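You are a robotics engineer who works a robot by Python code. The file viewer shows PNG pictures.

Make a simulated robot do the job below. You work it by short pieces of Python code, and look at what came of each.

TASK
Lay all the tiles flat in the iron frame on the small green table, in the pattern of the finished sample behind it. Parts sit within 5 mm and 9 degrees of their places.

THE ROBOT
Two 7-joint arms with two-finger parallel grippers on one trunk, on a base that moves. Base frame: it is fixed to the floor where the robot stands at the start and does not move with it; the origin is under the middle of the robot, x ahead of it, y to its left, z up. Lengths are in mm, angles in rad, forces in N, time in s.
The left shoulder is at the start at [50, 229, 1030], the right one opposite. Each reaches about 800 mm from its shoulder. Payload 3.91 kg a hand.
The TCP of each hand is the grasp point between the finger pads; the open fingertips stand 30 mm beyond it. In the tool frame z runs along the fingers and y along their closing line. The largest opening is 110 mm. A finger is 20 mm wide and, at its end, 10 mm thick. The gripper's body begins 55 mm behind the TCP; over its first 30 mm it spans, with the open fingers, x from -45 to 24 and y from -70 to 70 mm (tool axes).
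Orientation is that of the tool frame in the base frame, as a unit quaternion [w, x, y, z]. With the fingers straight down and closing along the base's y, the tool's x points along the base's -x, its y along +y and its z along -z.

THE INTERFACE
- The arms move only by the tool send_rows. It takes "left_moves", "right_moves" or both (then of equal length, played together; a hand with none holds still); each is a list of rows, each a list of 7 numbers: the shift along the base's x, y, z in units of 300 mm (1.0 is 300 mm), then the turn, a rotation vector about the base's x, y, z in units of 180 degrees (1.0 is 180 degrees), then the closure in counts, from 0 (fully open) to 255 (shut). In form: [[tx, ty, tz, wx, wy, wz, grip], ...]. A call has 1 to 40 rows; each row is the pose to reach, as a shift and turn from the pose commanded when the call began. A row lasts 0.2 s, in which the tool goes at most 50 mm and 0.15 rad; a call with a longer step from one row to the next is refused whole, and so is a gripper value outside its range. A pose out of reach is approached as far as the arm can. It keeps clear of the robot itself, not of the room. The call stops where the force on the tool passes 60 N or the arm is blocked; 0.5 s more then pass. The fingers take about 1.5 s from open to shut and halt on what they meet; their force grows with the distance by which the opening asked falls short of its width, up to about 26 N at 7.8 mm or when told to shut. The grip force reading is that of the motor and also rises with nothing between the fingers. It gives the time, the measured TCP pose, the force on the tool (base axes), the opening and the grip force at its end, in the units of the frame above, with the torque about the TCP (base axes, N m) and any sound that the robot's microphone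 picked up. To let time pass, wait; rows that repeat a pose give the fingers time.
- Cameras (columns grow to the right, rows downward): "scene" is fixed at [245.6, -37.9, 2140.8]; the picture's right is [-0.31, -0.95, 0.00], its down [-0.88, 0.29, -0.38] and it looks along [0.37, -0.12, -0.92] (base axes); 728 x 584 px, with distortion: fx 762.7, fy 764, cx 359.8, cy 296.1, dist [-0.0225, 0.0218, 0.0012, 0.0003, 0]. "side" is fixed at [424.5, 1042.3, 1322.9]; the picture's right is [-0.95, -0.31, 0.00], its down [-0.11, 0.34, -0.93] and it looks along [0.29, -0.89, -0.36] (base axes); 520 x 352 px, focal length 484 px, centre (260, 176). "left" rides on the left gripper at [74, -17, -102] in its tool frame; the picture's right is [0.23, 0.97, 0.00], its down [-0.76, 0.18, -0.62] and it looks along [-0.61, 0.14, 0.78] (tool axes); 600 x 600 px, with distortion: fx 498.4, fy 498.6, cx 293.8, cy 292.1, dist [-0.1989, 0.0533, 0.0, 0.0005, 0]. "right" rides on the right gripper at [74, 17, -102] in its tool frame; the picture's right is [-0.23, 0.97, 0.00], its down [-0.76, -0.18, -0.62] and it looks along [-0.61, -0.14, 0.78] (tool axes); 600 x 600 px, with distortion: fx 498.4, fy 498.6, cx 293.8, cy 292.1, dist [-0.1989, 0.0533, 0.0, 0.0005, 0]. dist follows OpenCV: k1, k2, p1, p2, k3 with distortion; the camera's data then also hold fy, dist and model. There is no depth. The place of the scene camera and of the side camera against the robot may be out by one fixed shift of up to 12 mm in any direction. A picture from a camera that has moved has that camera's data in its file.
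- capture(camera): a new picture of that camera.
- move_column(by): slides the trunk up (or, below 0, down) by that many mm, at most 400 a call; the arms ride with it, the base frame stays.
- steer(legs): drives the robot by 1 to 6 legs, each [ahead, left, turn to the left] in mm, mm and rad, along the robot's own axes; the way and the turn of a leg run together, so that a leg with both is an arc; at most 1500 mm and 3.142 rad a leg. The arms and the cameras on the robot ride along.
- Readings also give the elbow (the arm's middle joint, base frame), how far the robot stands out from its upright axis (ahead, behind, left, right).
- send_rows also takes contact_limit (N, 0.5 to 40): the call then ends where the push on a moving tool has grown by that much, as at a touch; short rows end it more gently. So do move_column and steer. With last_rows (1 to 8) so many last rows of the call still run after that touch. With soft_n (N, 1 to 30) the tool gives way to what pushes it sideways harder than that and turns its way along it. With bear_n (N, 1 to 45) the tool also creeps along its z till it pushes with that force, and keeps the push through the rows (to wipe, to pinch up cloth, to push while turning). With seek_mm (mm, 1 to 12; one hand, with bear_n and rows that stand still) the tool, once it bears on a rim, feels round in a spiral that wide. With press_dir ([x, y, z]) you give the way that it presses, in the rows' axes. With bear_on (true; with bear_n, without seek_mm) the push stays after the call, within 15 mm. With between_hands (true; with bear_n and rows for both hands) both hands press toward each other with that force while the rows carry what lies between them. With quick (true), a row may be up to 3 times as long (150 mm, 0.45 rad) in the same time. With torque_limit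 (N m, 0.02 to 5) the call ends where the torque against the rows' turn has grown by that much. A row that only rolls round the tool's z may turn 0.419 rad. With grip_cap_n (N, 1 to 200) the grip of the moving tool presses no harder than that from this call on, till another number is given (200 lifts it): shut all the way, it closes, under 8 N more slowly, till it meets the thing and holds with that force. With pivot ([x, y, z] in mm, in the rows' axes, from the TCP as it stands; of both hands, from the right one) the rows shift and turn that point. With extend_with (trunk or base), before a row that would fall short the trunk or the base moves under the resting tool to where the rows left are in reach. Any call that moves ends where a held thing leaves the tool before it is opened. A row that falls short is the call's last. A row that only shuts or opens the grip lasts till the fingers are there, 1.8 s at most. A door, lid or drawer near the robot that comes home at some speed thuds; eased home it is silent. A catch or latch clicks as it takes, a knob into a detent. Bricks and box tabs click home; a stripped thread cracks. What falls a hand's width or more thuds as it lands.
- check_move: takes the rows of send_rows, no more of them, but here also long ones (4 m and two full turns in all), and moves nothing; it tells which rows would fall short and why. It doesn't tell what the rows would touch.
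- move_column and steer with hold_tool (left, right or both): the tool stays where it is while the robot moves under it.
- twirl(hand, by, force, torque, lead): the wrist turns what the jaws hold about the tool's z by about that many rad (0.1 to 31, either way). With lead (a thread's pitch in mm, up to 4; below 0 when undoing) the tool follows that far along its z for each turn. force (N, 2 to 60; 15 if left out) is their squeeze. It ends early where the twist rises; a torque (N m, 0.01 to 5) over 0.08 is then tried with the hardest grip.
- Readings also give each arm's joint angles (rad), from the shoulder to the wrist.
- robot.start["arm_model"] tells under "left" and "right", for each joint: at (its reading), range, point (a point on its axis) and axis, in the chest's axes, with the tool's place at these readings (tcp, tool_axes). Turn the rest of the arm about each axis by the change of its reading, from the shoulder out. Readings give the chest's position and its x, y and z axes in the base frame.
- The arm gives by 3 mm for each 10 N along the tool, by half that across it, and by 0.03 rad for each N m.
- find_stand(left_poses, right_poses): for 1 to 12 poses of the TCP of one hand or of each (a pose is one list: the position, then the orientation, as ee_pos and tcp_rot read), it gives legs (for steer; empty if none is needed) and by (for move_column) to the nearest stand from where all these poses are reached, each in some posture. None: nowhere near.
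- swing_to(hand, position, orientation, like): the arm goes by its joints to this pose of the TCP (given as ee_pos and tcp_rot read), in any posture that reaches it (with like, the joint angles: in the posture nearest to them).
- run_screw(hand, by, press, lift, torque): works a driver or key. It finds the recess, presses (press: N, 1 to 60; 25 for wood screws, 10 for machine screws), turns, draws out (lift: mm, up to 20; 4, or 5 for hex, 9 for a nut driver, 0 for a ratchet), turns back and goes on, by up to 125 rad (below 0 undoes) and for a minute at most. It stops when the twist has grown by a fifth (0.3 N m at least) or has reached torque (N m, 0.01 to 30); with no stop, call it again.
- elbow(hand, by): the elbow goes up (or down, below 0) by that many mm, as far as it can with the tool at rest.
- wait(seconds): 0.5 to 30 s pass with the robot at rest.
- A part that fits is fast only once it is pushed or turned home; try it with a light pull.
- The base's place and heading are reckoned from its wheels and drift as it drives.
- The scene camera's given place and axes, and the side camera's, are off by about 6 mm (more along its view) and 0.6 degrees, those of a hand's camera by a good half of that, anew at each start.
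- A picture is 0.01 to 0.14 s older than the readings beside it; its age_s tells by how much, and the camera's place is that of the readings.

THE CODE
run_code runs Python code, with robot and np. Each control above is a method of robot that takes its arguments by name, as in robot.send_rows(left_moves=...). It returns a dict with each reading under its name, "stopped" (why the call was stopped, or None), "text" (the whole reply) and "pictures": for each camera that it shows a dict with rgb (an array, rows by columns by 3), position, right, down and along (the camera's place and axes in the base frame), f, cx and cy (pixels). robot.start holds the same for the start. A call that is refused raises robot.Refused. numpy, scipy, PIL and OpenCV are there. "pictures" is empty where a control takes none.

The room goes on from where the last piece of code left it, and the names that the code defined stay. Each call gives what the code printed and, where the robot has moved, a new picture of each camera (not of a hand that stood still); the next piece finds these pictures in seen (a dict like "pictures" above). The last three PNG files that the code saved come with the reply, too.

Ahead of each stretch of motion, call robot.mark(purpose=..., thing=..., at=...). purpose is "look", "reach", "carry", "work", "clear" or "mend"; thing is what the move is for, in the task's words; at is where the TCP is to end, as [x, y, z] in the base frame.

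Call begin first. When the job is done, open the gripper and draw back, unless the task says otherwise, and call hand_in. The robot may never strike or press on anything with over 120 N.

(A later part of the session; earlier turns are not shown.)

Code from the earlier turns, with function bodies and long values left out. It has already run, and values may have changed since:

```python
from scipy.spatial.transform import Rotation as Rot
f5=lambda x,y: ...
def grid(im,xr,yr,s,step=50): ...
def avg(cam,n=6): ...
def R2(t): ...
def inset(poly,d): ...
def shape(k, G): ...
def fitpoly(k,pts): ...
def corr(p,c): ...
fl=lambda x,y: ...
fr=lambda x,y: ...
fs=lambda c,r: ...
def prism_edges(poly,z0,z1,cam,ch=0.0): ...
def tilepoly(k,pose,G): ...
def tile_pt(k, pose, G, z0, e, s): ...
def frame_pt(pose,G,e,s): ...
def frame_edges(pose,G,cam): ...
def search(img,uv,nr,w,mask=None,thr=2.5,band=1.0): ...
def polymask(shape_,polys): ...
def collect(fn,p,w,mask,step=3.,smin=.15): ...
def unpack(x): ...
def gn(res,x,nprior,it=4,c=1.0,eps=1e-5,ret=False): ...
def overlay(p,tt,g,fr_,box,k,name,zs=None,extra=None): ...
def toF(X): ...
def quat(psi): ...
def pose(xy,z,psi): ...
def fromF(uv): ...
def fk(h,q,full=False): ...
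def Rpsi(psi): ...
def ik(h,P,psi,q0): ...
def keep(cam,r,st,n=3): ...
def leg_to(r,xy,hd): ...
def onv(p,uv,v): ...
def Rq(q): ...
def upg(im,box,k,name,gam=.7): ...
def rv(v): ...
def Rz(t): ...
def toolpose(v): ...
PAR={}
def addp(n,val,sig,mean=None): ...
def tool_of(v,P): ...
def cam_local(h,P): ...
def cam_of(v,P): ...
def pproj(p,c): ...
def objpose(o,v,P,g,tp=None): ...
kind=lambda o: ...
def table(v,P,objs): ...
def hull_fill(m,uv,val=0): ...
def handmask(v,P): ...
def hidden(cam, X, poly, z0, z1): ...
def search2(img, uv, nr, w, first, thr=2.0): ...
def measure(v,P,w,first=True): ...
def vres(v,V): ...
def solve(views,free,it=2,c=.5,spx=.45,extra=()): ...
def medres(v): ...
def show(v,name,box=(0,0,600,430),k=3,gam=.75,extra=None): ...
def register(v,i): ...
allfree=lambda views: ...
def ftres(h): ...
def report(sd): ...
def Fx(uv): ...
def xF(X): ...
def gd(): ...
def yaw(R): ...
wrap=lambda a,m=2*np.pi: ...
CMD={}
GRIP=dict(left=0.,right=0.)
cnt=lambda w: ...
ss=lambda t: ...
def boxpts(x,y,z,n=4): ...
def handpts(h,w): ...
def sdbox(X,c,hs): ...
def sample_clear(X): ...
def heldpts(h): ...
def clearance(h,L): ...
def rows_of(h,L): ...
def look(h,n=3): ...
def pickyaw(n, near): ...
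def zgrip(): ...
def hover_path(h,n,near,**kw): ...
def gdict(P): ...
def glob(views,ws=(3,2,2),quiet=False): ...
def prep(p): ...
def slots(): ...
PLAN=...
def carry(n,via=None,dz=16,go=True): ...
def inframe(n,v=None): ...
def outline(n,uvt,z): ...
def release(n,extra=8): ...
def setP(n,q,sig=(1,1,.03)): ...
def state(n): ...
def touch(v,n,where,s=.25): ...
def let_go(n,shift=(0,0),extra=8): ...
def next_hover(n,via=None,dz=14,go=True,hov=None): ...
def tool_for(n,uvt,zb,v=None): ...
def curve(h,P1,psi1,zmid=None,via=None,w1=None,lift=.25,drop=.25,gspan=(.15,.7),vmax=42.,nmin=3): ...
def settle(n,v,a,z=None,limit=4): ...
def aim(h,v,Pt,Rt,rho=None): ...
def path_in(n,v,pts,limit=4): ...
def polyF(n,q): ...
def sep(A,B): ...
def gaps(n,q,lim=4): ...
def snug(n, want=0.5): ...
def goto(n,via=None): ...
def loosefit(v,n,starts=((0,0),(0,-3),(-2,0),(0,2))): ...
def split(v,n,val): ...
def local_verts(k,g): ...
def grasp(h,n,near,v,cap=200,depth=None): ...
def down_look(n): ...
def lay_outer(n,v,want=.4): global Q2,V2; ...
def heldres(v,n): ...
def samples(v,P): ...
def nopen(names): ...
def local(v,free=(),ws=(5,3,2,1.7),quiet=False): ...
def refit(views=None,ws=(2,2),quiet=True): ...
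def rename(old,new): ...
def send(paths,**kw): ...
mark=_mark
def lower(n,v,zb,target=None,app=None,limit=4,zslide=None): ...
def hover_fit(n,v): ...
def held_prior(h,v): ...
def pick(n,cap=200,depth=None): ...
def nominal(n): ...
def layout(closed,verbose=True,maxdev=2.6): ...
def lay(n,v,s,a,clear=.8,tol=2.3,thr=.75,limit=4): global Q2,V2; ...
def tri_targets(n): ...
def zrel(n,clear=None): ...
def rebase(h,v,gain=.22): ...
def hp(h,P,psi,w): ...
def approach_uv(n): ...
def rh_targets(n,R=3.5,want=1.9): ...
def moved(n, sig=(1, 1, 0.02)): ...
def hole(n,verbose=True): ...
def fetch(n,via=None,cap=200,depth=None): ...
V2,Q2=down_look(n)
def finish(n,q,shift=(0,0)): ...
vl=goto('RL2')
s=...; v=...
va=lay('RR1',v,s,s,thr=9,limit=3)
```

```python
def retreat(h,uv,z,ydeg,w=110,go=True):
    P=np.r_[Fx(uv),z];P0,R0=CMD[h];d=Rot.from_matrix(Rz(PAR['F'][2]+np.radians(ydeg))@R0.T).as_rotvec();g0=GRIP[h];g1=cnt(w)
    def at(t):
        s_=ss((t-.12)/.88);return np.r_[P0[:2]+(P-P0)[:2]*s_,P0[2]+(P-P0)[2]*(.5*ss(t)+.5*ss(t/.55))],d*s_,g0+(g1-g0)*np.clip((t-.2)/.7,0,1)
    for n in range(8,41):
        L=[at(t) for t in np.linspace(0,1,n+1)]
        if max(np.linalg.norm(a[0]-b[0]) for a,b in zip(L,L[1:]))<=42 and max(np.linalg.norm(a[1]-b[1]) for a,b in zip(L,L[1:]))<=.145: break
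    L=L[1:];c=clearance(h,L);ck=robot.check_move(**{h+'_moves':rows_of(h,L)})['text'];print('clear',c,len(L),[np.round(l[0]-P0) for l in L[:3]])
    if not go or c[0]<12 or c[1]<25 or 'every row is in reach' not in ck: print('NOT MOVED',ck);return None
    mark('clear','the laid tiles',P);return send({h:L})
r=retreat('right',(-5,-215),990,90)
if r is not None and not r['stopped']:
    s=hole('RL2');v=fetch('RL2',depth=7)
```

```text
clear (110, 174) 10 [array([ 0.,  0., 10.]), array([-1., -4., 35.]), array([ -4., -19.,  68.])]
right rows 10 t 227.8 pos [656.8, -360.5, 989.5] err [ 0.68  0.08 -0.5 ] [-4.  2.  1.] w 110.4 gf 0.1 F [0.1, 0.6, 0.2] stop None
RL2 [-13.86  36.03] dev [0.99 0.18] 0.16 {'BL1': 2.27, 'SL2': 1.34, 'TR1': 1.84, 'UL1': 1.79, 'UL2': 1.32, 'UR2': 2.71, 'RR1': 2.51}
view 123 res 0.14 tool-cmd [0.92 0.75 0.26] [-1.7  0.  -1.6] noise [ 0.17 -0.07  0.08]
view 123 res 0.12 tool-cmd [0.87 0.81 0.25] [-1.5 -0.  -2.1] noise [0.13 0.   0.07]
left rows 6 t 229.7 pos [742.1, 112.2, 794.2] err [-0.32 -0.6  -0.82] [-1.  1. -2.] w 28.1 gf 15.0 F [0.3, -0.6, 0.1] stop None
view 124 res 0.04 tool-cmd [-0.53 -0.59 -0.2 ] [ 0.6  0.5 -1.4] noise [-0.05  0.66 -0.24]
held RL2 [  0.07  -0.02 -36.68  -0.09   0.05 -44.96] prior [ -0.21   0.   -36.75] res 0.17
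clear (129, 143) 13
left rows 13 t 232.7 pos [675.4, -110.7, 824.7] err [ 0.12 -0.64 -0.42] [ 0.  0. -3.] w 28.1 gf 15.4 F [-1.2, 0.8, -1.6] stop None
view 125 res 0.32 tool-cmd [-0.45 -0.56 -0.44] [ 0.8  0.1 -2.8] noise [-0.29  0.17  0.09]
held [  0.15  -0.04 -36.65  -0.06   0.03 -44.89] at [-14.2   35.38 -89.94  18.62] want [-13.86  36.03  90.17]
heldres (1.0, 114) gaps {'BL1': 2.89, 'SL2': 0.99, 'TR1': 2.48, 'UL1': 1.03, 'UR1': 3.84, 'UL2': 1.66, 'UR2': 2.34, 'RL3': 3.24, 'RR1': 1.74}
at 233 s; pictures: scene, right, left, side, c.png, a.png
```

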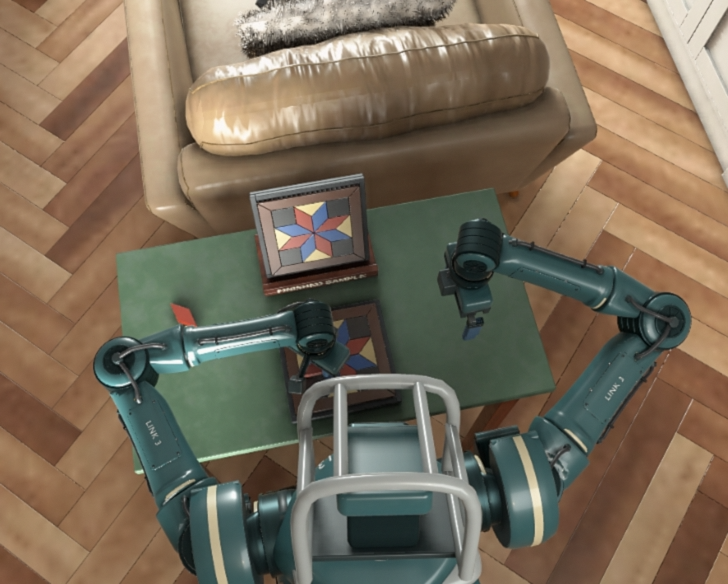

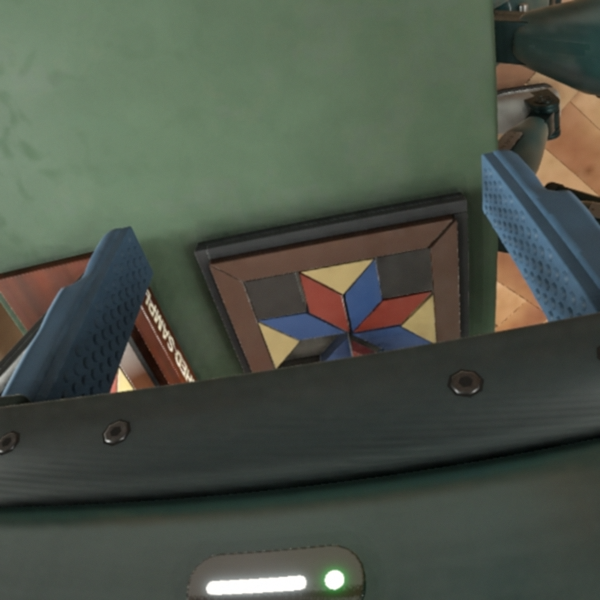

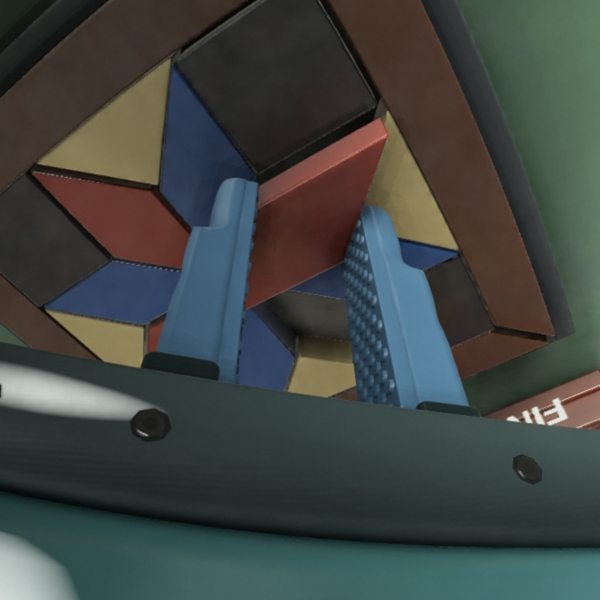

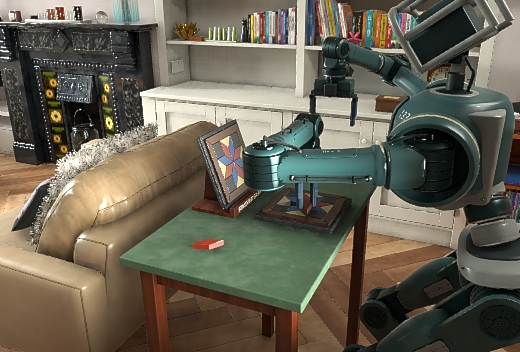

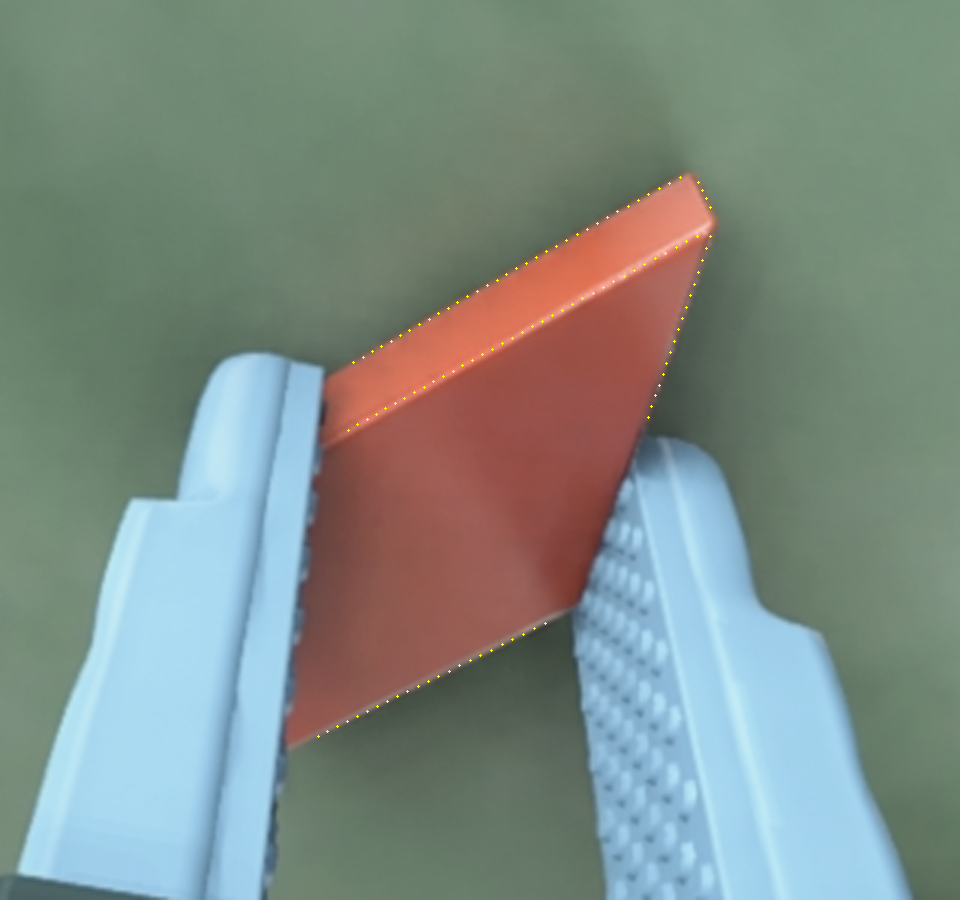

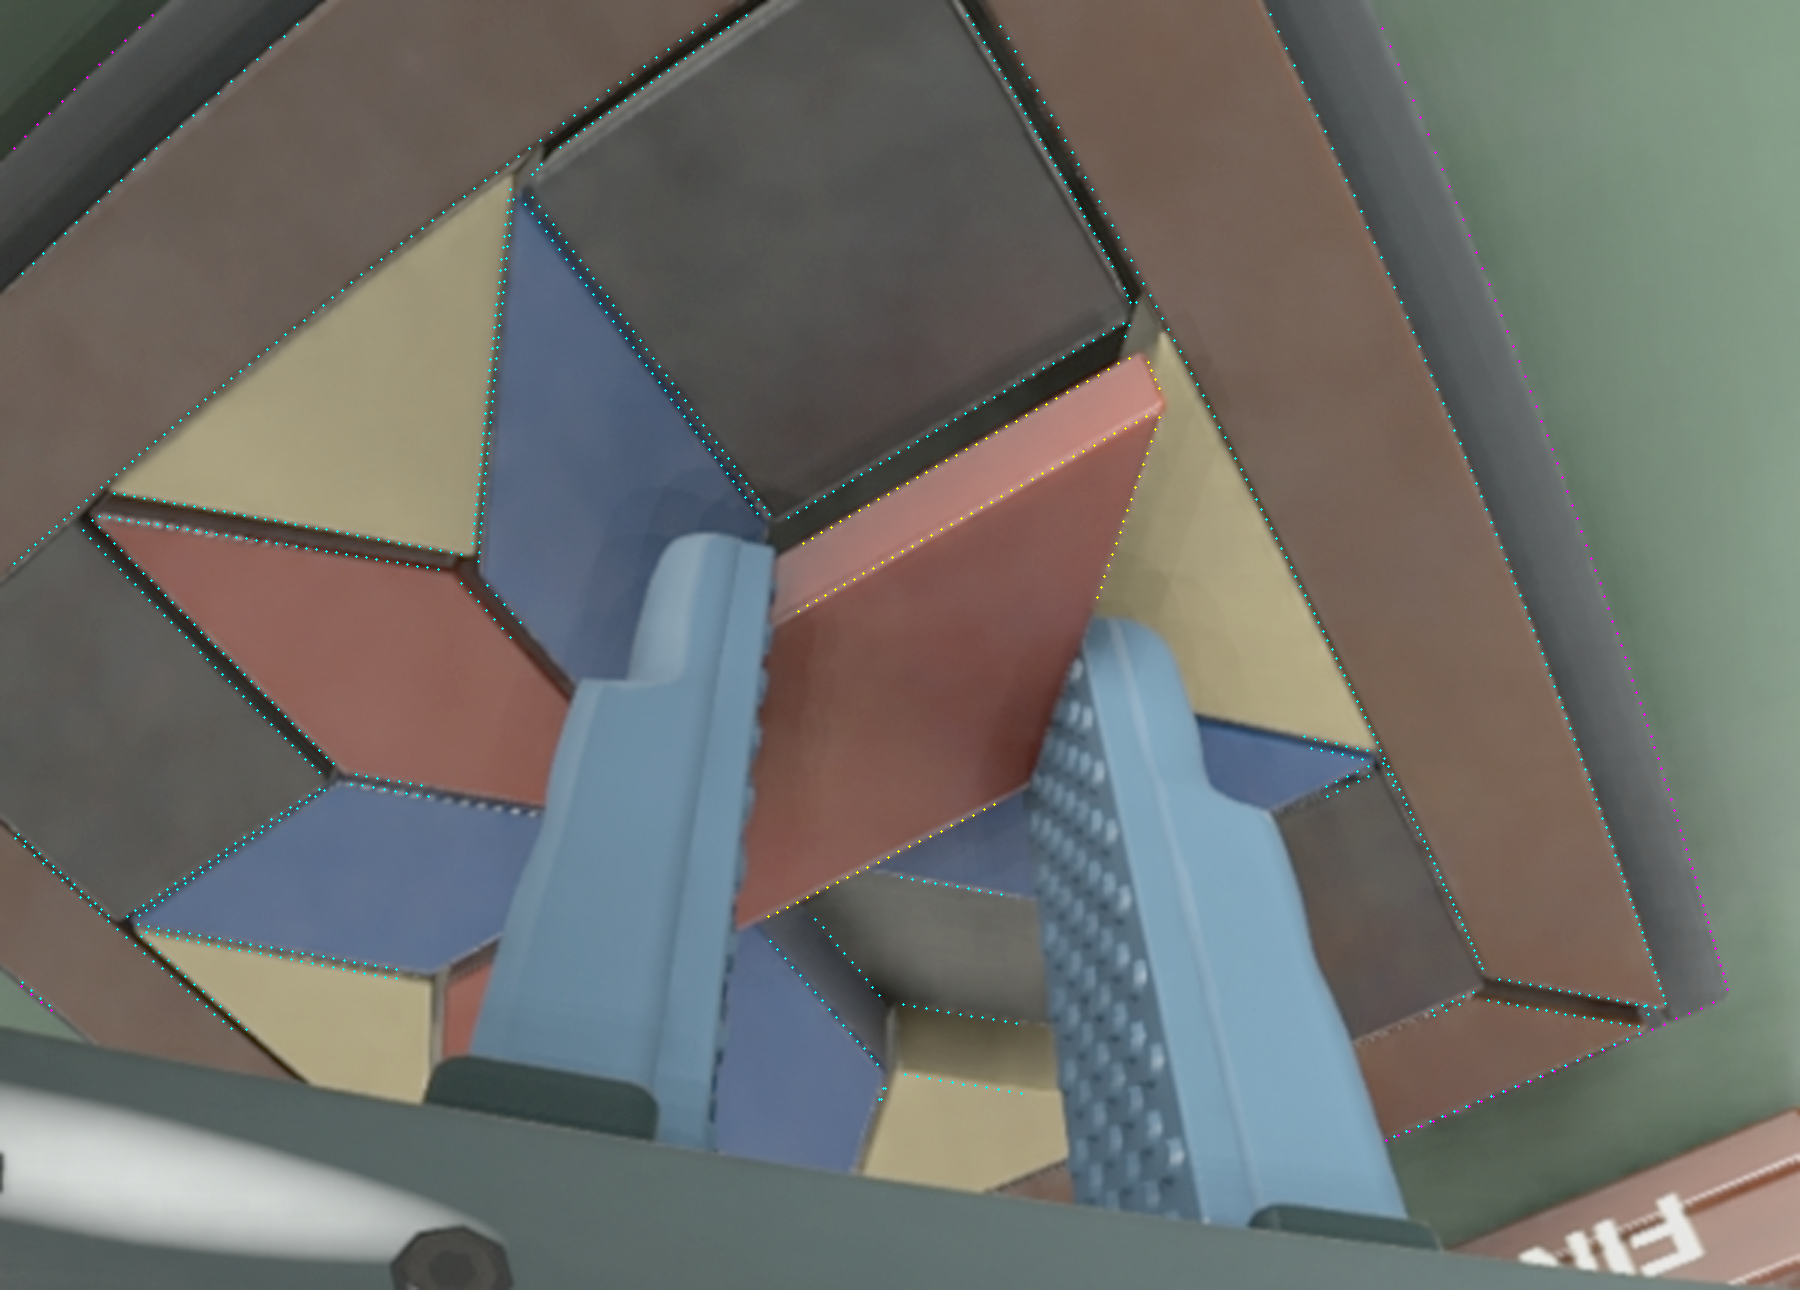

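```python
va=lay('RL2',v,s,s,thr=9,limit=3)
```

```text
target [-13.86  36.03] {'BL1': 2.27, 'SL2': 1.34, 'TR1': 1.84, 'UL1': 1.79, 'UL2': 1.32, 'UR2': 2.71, 'RR1': 2.51} approach [-13.86  36.03] {'BL1': 2.27, 'SL2': 1.34, 'TR1': 1.84, 'UL1': 1.79, 'UL2': 1.32, 'UR2': 2.71, 'RR1': 2.51}
left rows 8 t 234.5 pos [674.0, -109.8, 816.3] err [-1.39  0.04  1.13] [-0. -0. -2.] w 28.1 gf 14.9 F [-0.4, 0.0, -0.5] stop None
view 126 res 0.36 tool-cmd [-0.26 -0.33 -0.05] [ 0.1  0.3 -2.7] noise [ 0.67 -0.65 -0.26]
down [-13.85  35.76 -90.02   9.01] (1.0, 80) torque [0.02, -0.05, -0.01]
gaps {'BL1': 2.49, 'SL2': 1.34, 'TR1': 1.91, 'UL1': 1.51, 'UL2': 1.29, 'UR2': 2.4, 'RL3': 3.72, 'RR1': 2.22} zb 9.0
left rows 1 t 235.1 pos [674.0, -109.8, 816.2] err [-1.33  0.11  1.04] [ 2.  1. -0.] w 37.0 gf 0.1 F [-0.2, 0.1, -0.5] stop None
view 127 res 0.5 tool-cmd [-0.82 -0.32  0.46] [0.3 0.9 2. ] noise [0.44 0.21 0.  ]
RL2 [-13.3  35.6] off [ 2.  -1.3] -0.3 deg {'BL1': 2.58, 'SL2': 1.84, 'TR1': 1.5, 'UL1': 1.63, 'UL2': 0.74, 'UR2': 2.19, 'RL3': 3.85, 'RR1': 2.33}
gaps {'BL1': 2.58, 'SL2': 1.84, 'TR1': 1.5, 'UL1': 1.63, 'UL2': 0.74, 'UR2': 2.19, 'RL3': 3.85, 'RR1': 2.33}
at 235 s; pictures: scene, left, side, b.png
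```

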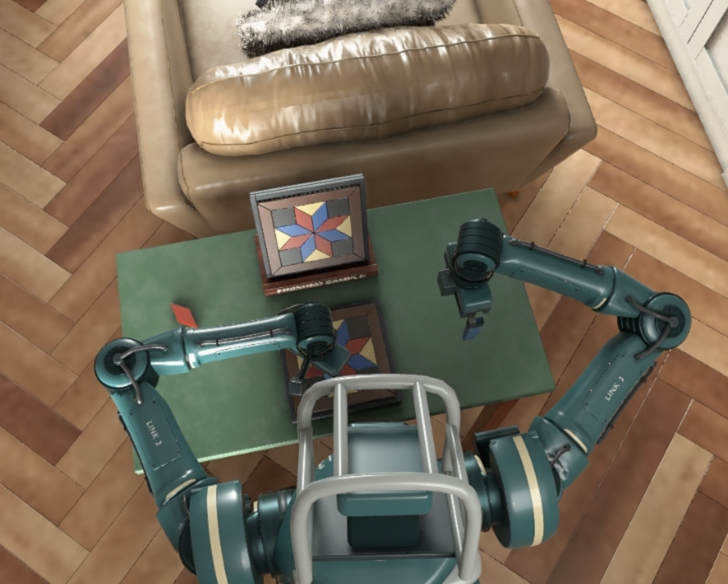

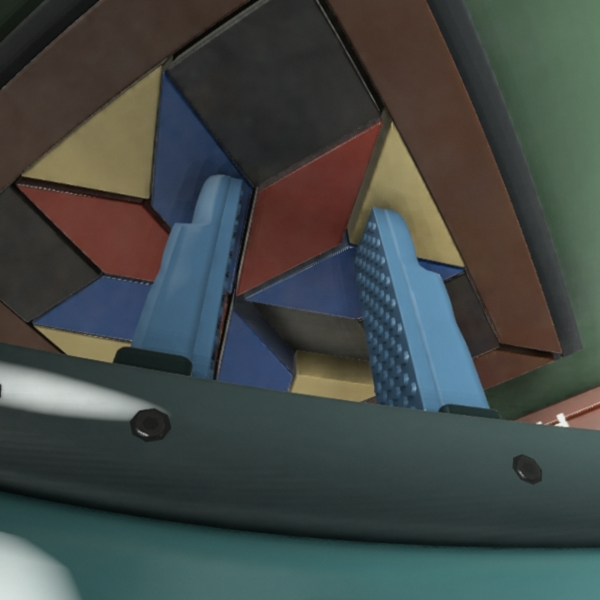

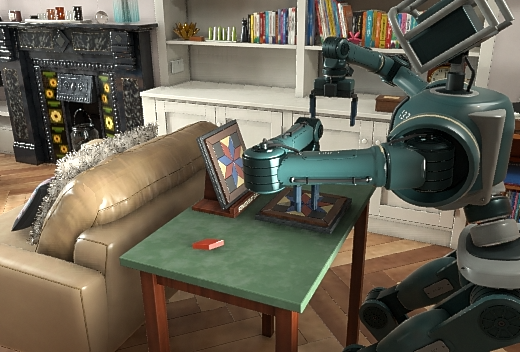

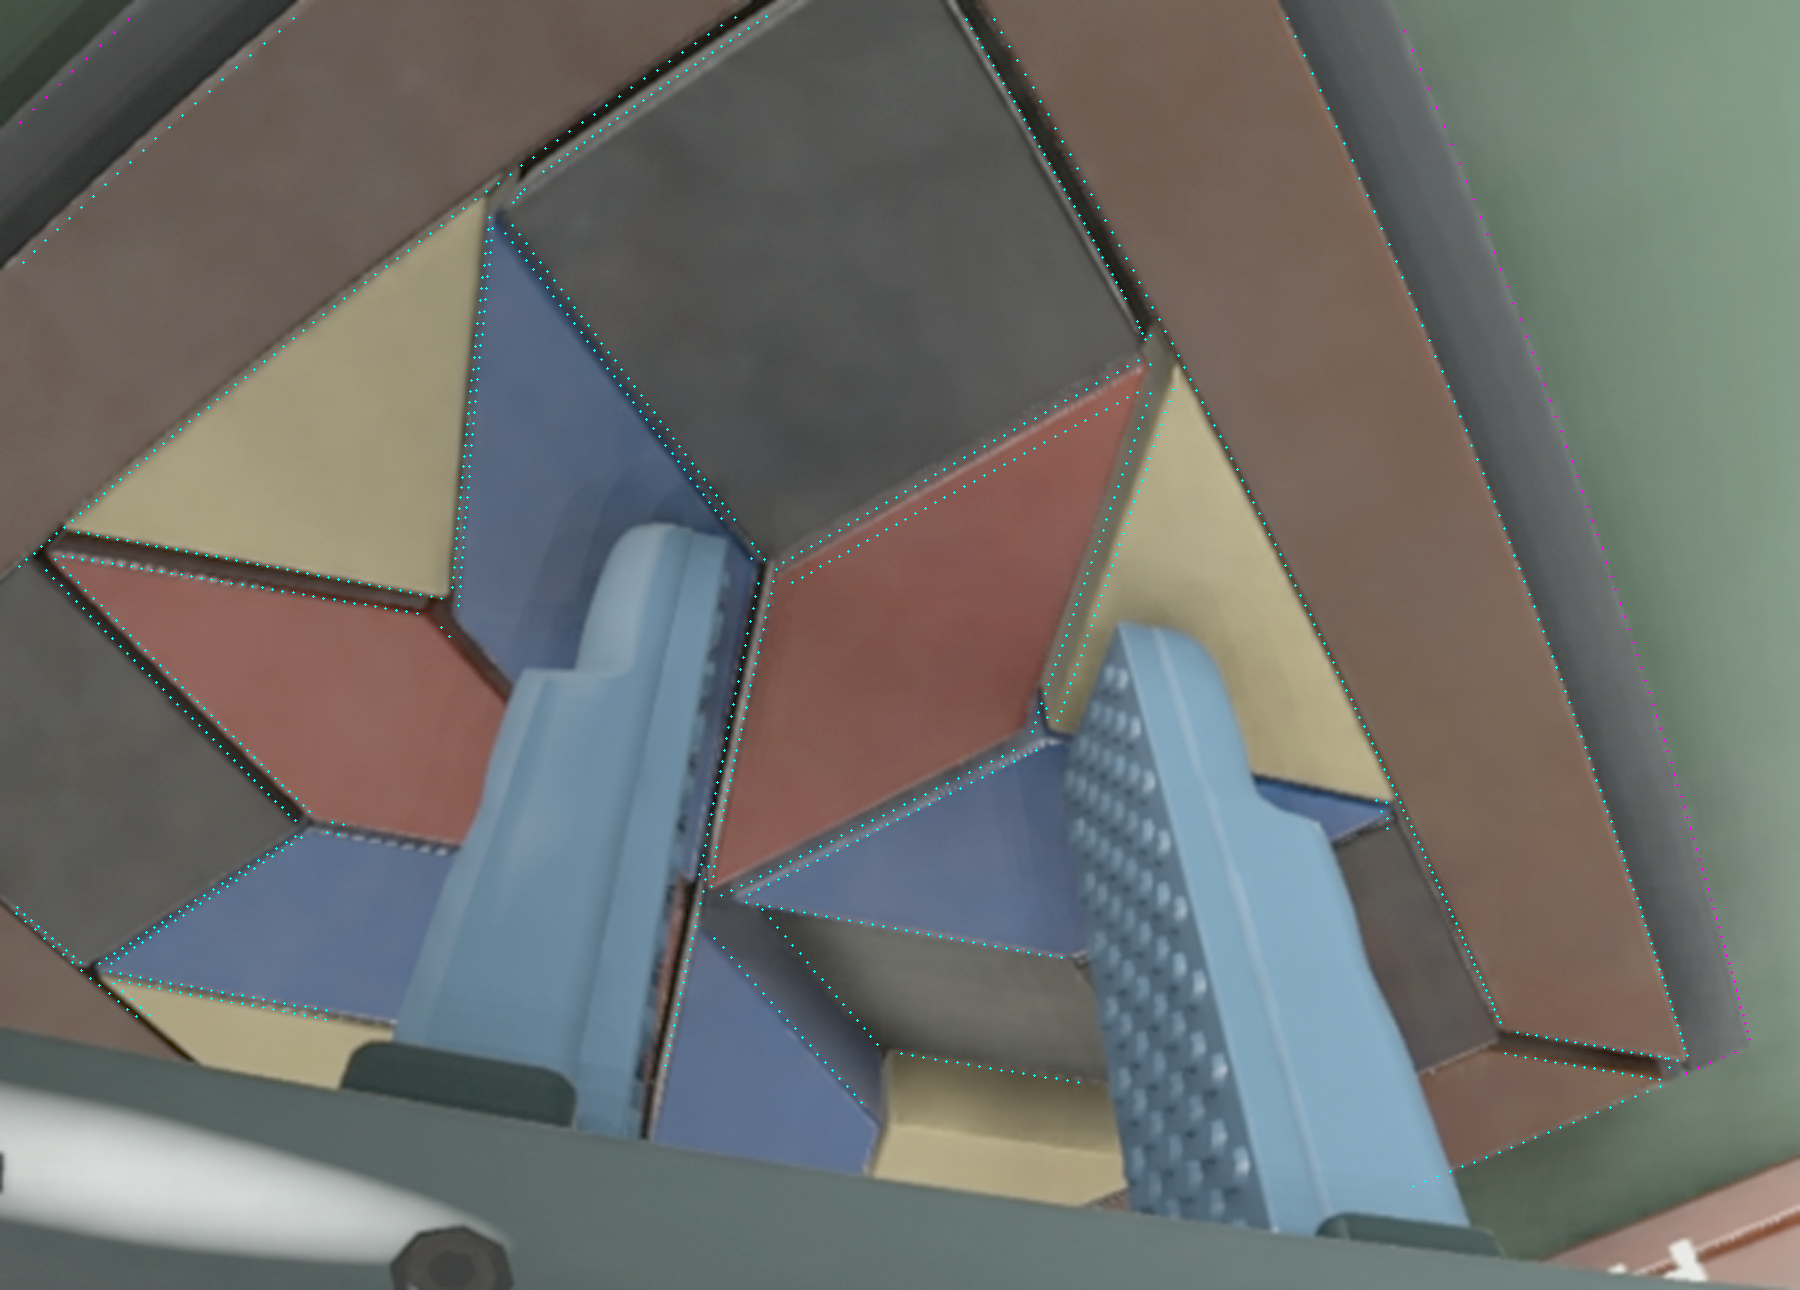

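```python
setP('RL2',Q2,(.5,.5,.01));PAR['v127'][:]=PAR['v126'];local(va,['P_RL2'],ws=(5,4,3,2,1.7));print(state('RL2'),gaps('RL2',inframe('RL2')));show(va,'b.png',gam=.6)
vl=goto('RL1',via=(40,170))
if vl is not None:
    s=hole('RL1');v=fetch('RL1',via=(50,170),depth=7)
```

```text
view 127 res 0.36 tool-cmd [-0.08 -0.32 -0.11] [0.4 0.7 2.3] noise [ 1.18  0.2  -0.57]
RL2 [-14.1  35.6] off [ 1.2 -1.4] -0.0 deg {'BL1': 2.65, 'SL2': 1.12, 'TR1': 2.16, 'UL1': 1.22, 'UL2': 1.5, 'UR2': 2.26, 'RL3': 3.44, 'RR1': 1.94}
clear (83, 143) 16
left rows 16 t 238.6 pos [863.1, 109.9, 825.0] err [ 0.86 -0.06 -0.09] [ 6.  2. -2.] w 45.1 gf 0.2 F [-0.1, 0.0, -0.2] stop None
view 128 res 0.42 tool-cmd [ 1.09 -0.66 -0.18] [ 5.  2. -2.] noise [ 0.12 -1.06  0.12]
RL1 [36.76 14.98] dev [0.91 0.13] 0.18 {'BR1': 1.53, 'SL1': 1.99, 'TR3': 1.66, 'UL1': 2.6, 'UL2': 1.67, 'UR2': 1.97, 'RL3': 3.15, 'RR1': 2.84, 'RL2': 1.56}
view 129 res 0.41 tool-cmd [ 0.78 -0.56 -0.04] [ 3.7  1.5 -1.6] noise [ 0.06 -1.11  0.21]
view 129 res 0.25 tool-cmd [ 0.77  0.12 -0.11] [ 3.9  1.5 -1.3] noise [ 0.04 -0.43  0.14]
left rows 6 t 240.4 pos [861.8, 110.9, 794.8] err [-0.15  0.42 -0.33] [-0.  1. -2.] w 28.1 gf 15.3 F [0.7, 0.2, 0.5] stop None
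view 130 res nan tool-cmd [ 0.33 -0.   -0.21] [ 1.3  1.4 -1.6] noise [0. 0. 0.]
held RL1 [  0.66   0.03 -36.83   0.05  -0.05  -0.04] prior [ -0.02   0.   -36.85] res 0.16
clear (75, 140) 16
left rows 16 t 243.9 pos [723.5, -134.5, 824.7] err [ 0.89  2.15 -0.56] [-6.  4. -0.] w 28.1 gf 15.3 F [0.1, 1.1, 0.0] stop None
view 131 res 0.4 tool-cmd [0.54 0.88 0.18] [-6.3  4.7  1.2] noise [-0.61 -0.33  0.69]
held [  0.64   0.03 -36.8   -0.16  -0.24  -0.01] at [37.03 15.66  0.29 19.24] want [36.76 14.98  0.18]
heldres (0.97, 126) gaps {'BR1': 1.29, 'SL1': 1.25, 'TR3': 1.94, 'UL1': 2.76, 'UL2': 1.38, 'UR2': 2.58, 'RL3': 2.94, 'RR1': 3.49, 'RL2': 1.86}
at 244 s; pictures: scene, left, side, b.png, c.png, a.png
```

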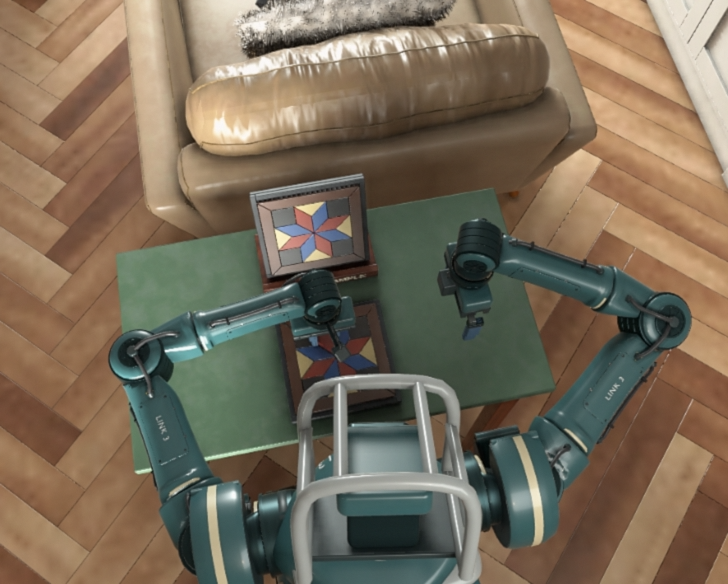

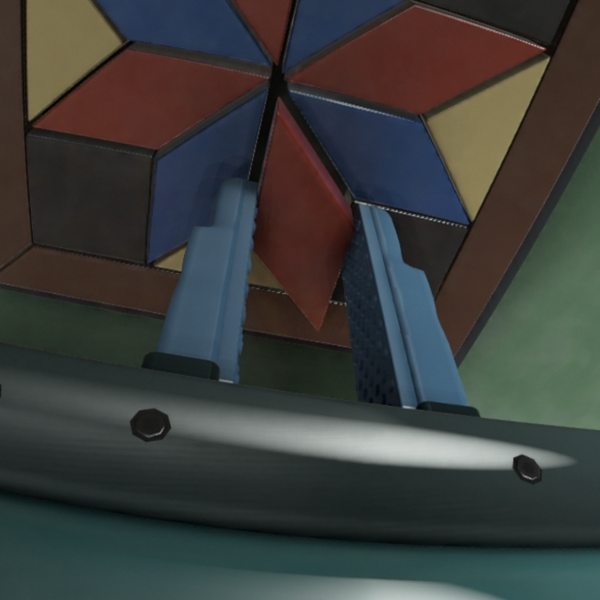

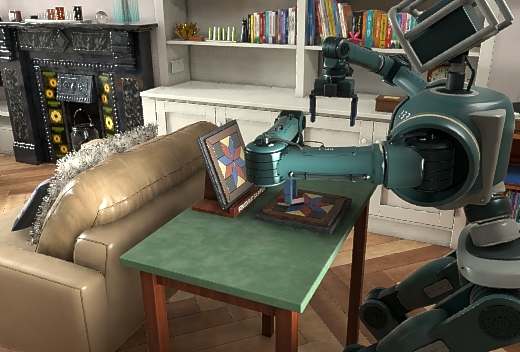

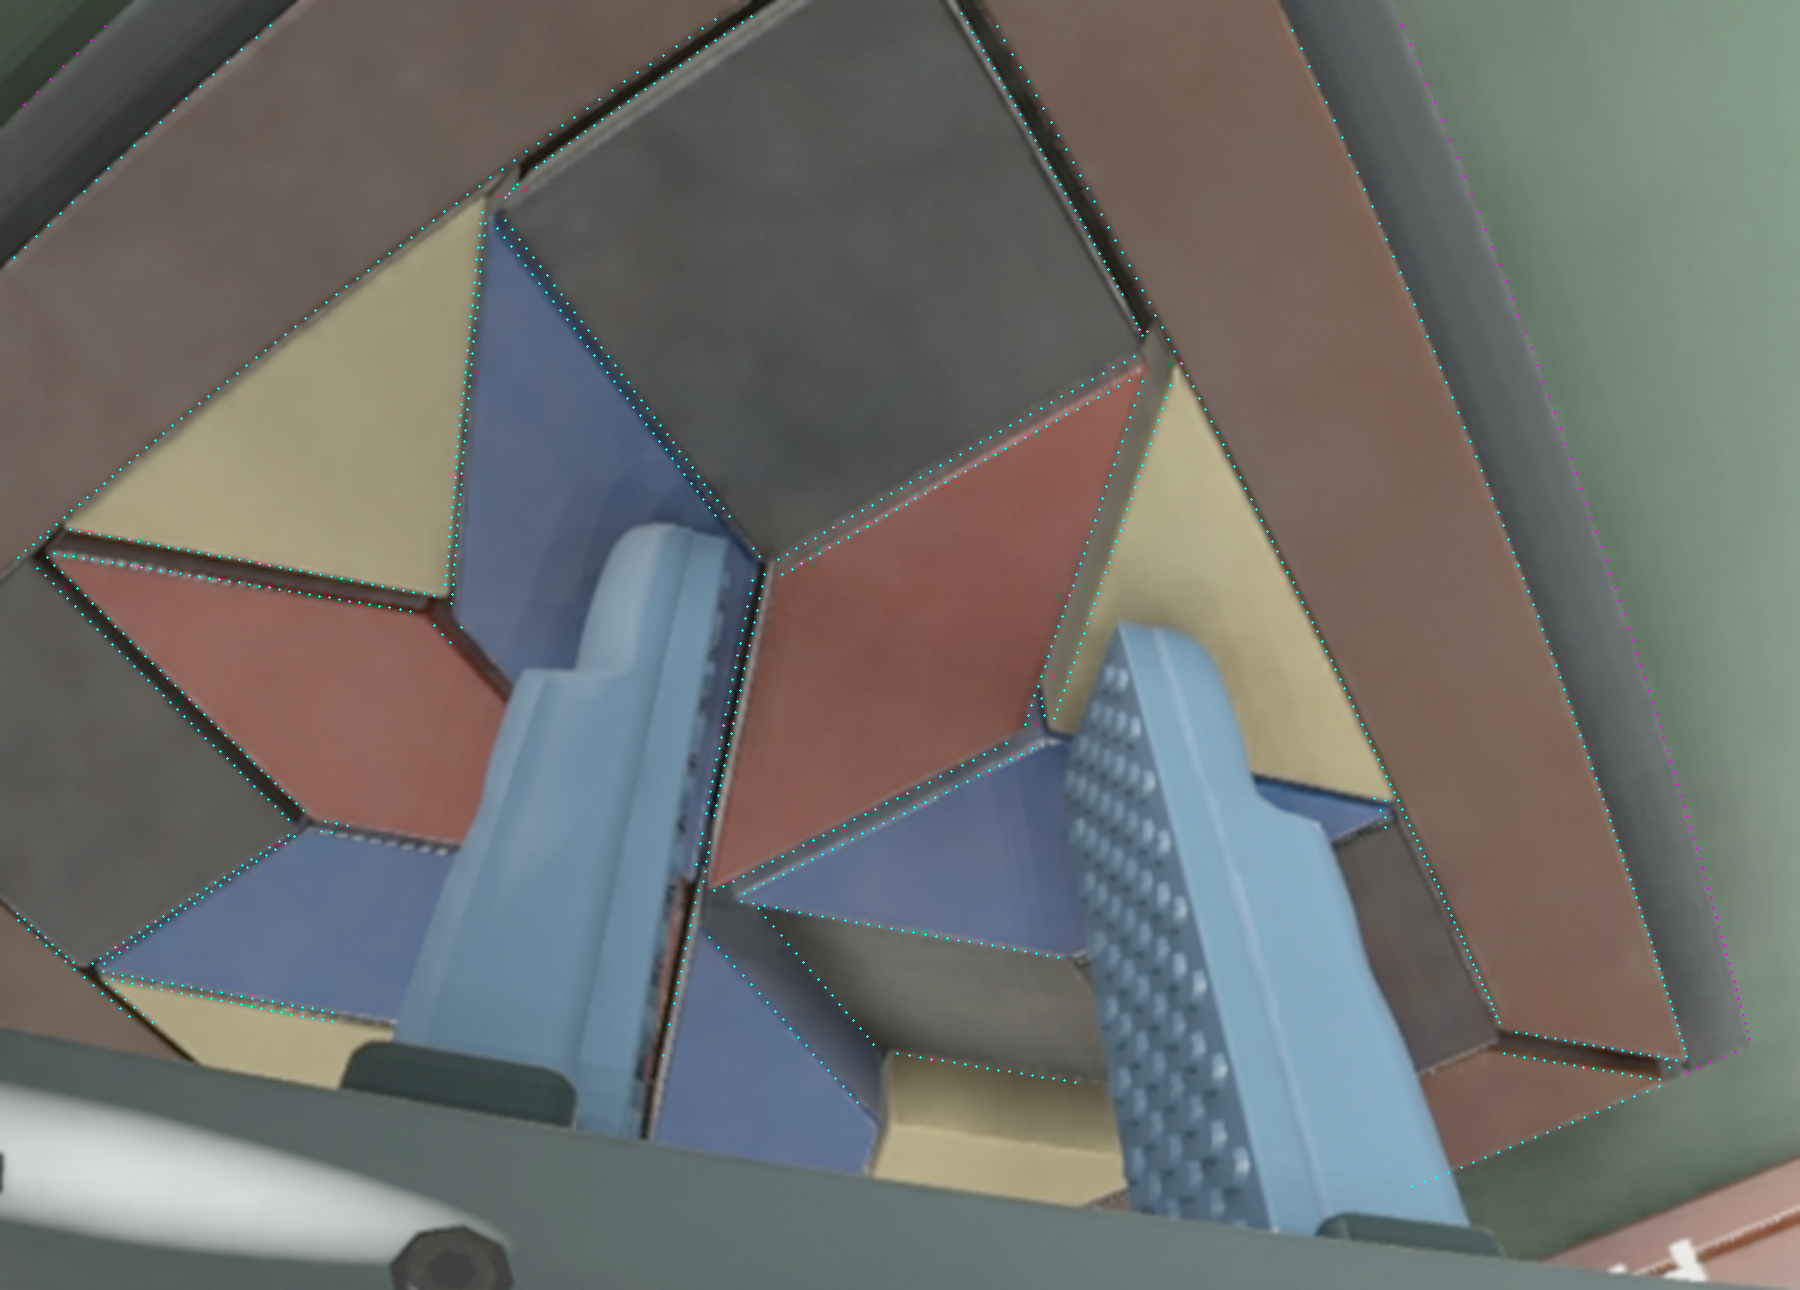

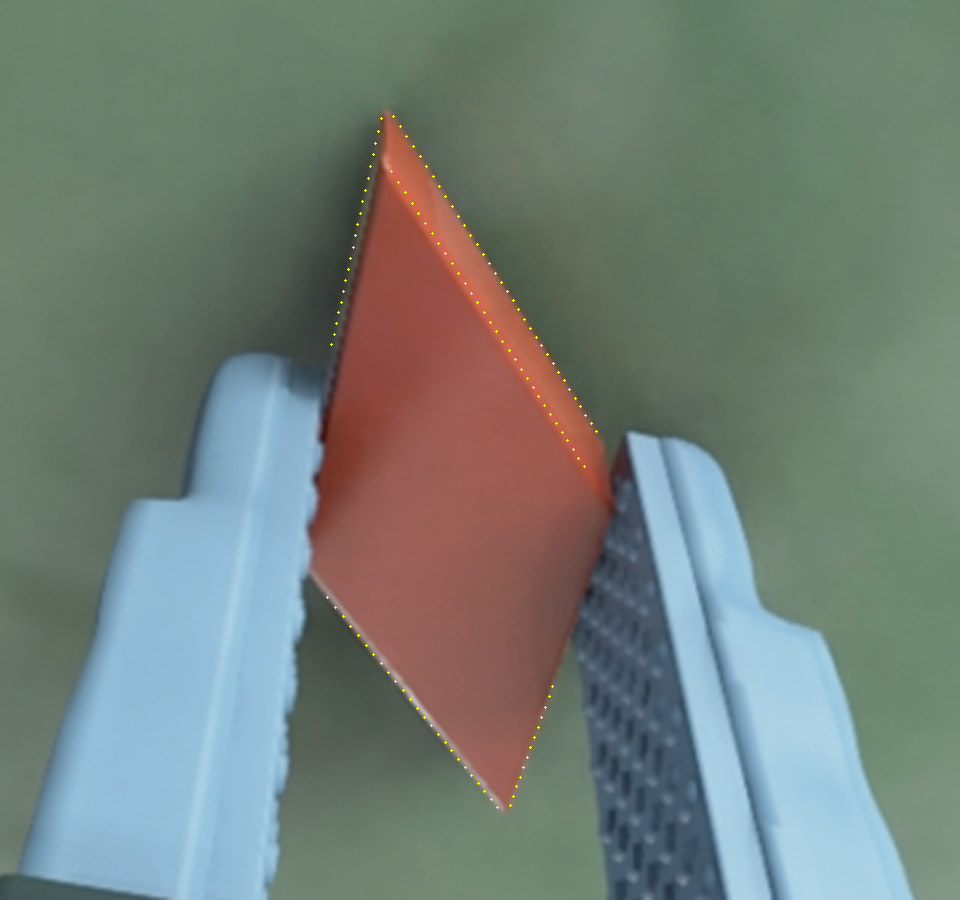

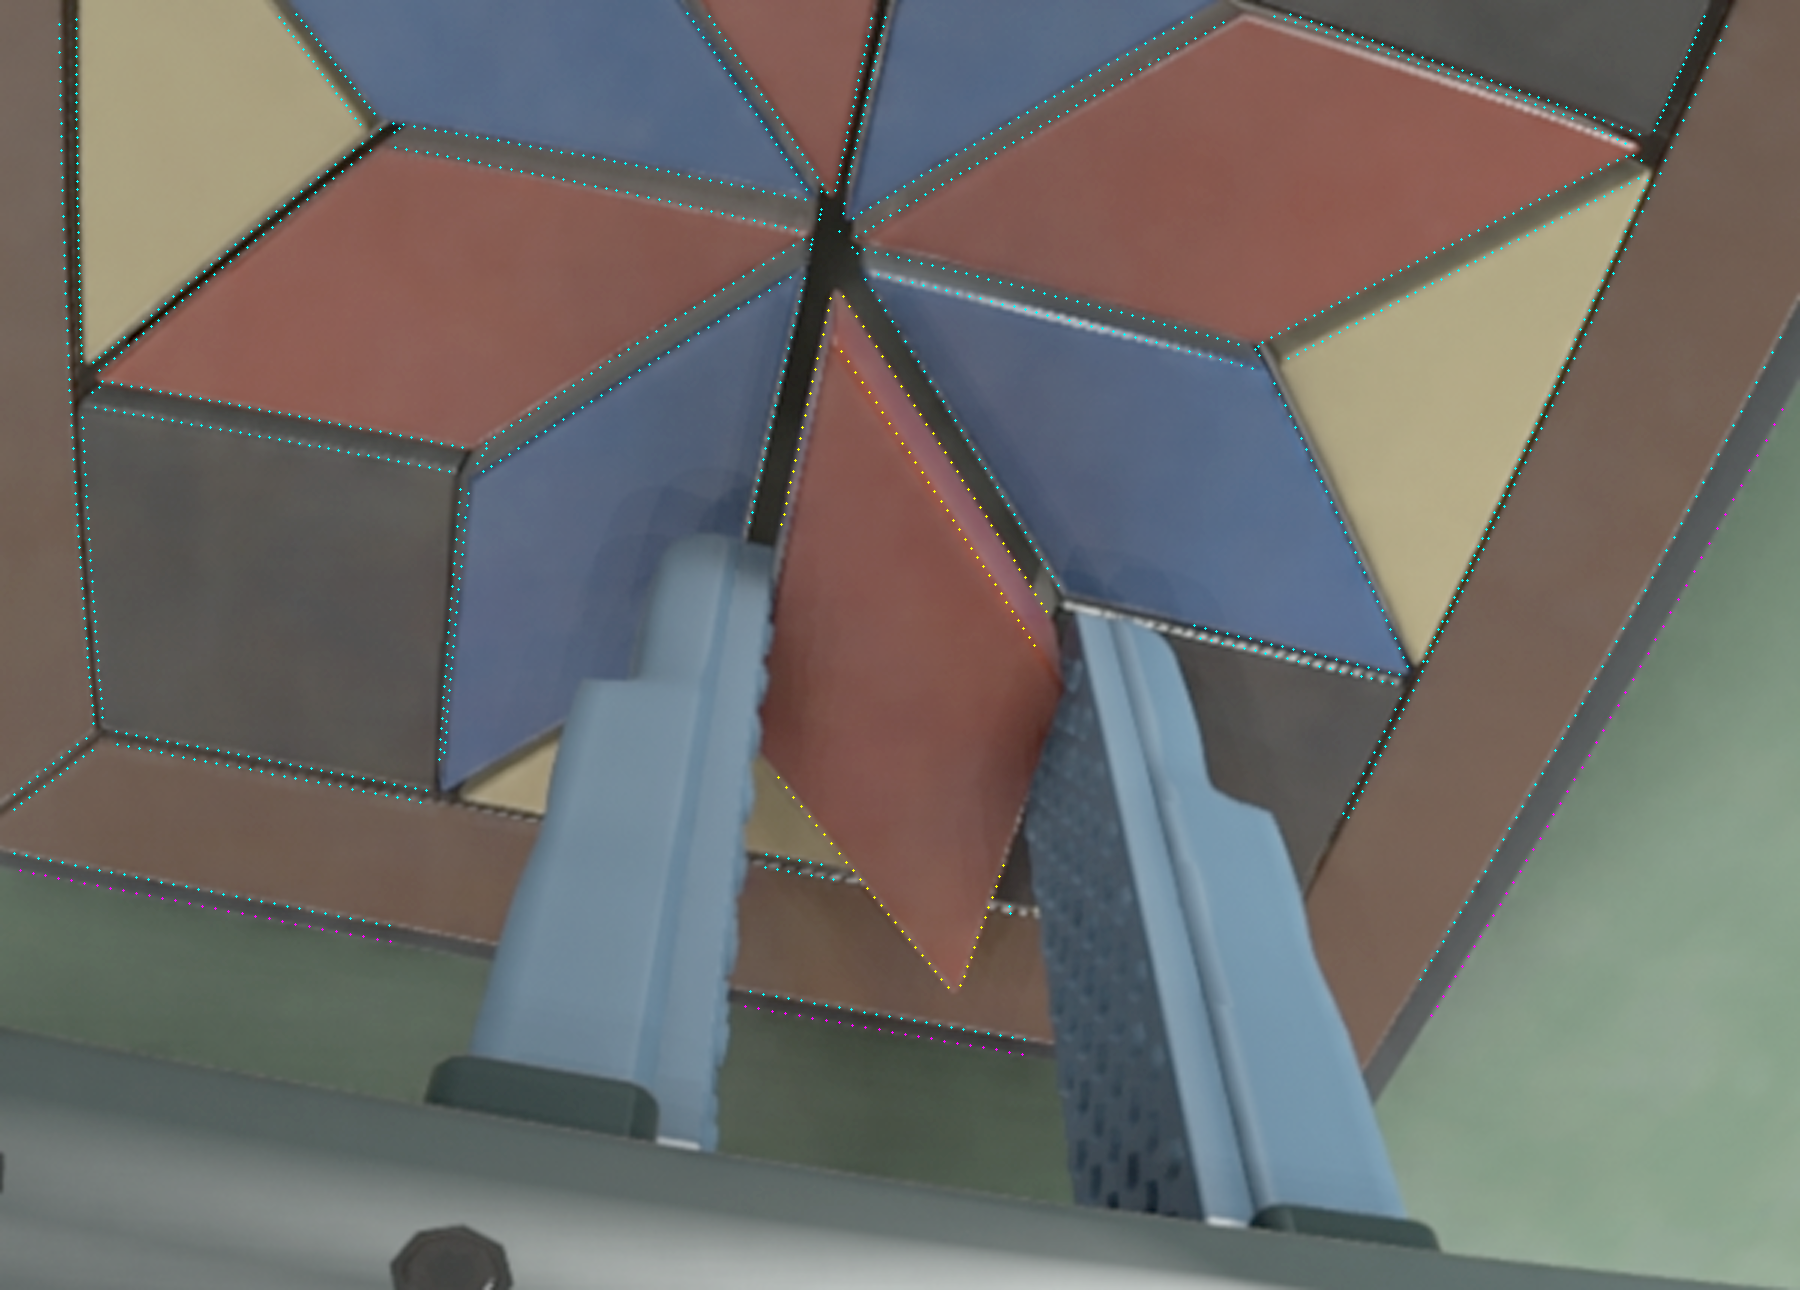

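```python
va=lay('RL1',v,s,s,thr=9,limit=3)
```

```text
target [36.76 14.98] {'BR1': 1.53, 'SL1': 1.99, 'TR3': 1.66, 'UL1': 2.6, 'UL2': 1.67, 'UR2': 1.97, 'RL3': 3.15, 'RR1': 2.84, 'RL2': 1.56} approach [36.76 14.98] {'BR1': 1.53, 'SL1': 1.99, 'TR3': 1.66, 'UL1': 2.6, 'UL2': 1.67, 'UR2': 1.97, 'RL3': 3.15, 'RR1': 2.84, 'RL2': 1.56}
left rows 8 t 245.7 pos [722.7, -136.7, 816.0] err [ 0.07 -0.01  1.02] [-2.  3.  3.] w 28.1 gf 15.3 F [-0.4, 0.3, -0.6] stop None
view 132 res 0.39 tool-cmd [-0.49 -0.13  0.33] [-3.   3.2  1.9] noise [-0.93  0.09 -0.36]
down [36.07 14.56  0.36  8.92] (1.0, 125) torque [0.0, -0.02, 0.06]
gaps {'BR1': 2.26, 'SL1': 2.3, 'TR3': 1.83, 'UL1': 2.51, 'UL2': 1.46, 'UR2': 1.45, 'RL3': 3.06, 'RR1': 2.02, 'RL2': 1.22} zb 8.8
left rows 1 t 246.3 pos [722.7, -136.7, 816.0] err [0.18 0.02 0.95] [-1.  2.  2.] w 37.0 gf 0.1 F [-0.3, -1.1, 0.2] stop None
view 133 res 0.33 tool-cmd [-0.4  -0.11  0.24] [-2.5  2.5  1.3] noise [-0.94  0.09 -0.38]
RL1 [35.4 14.6] off [-1.5 -0.7] 0.5 deg {'BR1': 2.93, 'SL1': 2.22, 'TR3': 2.28, 'UL1': 2.12, 'UR1': 3.66, 'UL2': 0.99, 'UR2': 1.4, 'RL3': 2.66, 'RR1': 1.54, 'RL2': 0.83}
gaps {'BR1': 2.93, 'SL1': 2.22, 'TR3': 2.28, 'UL1': 2.12, 'UR1': 3.66, 'UL2': 0.99, 'UR2': 1.4, 'RL3': 2.66, 'RR1': 1.54, 'RL2': 0.83}
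at 246 s; pictures: scene, left, side, b.png
```

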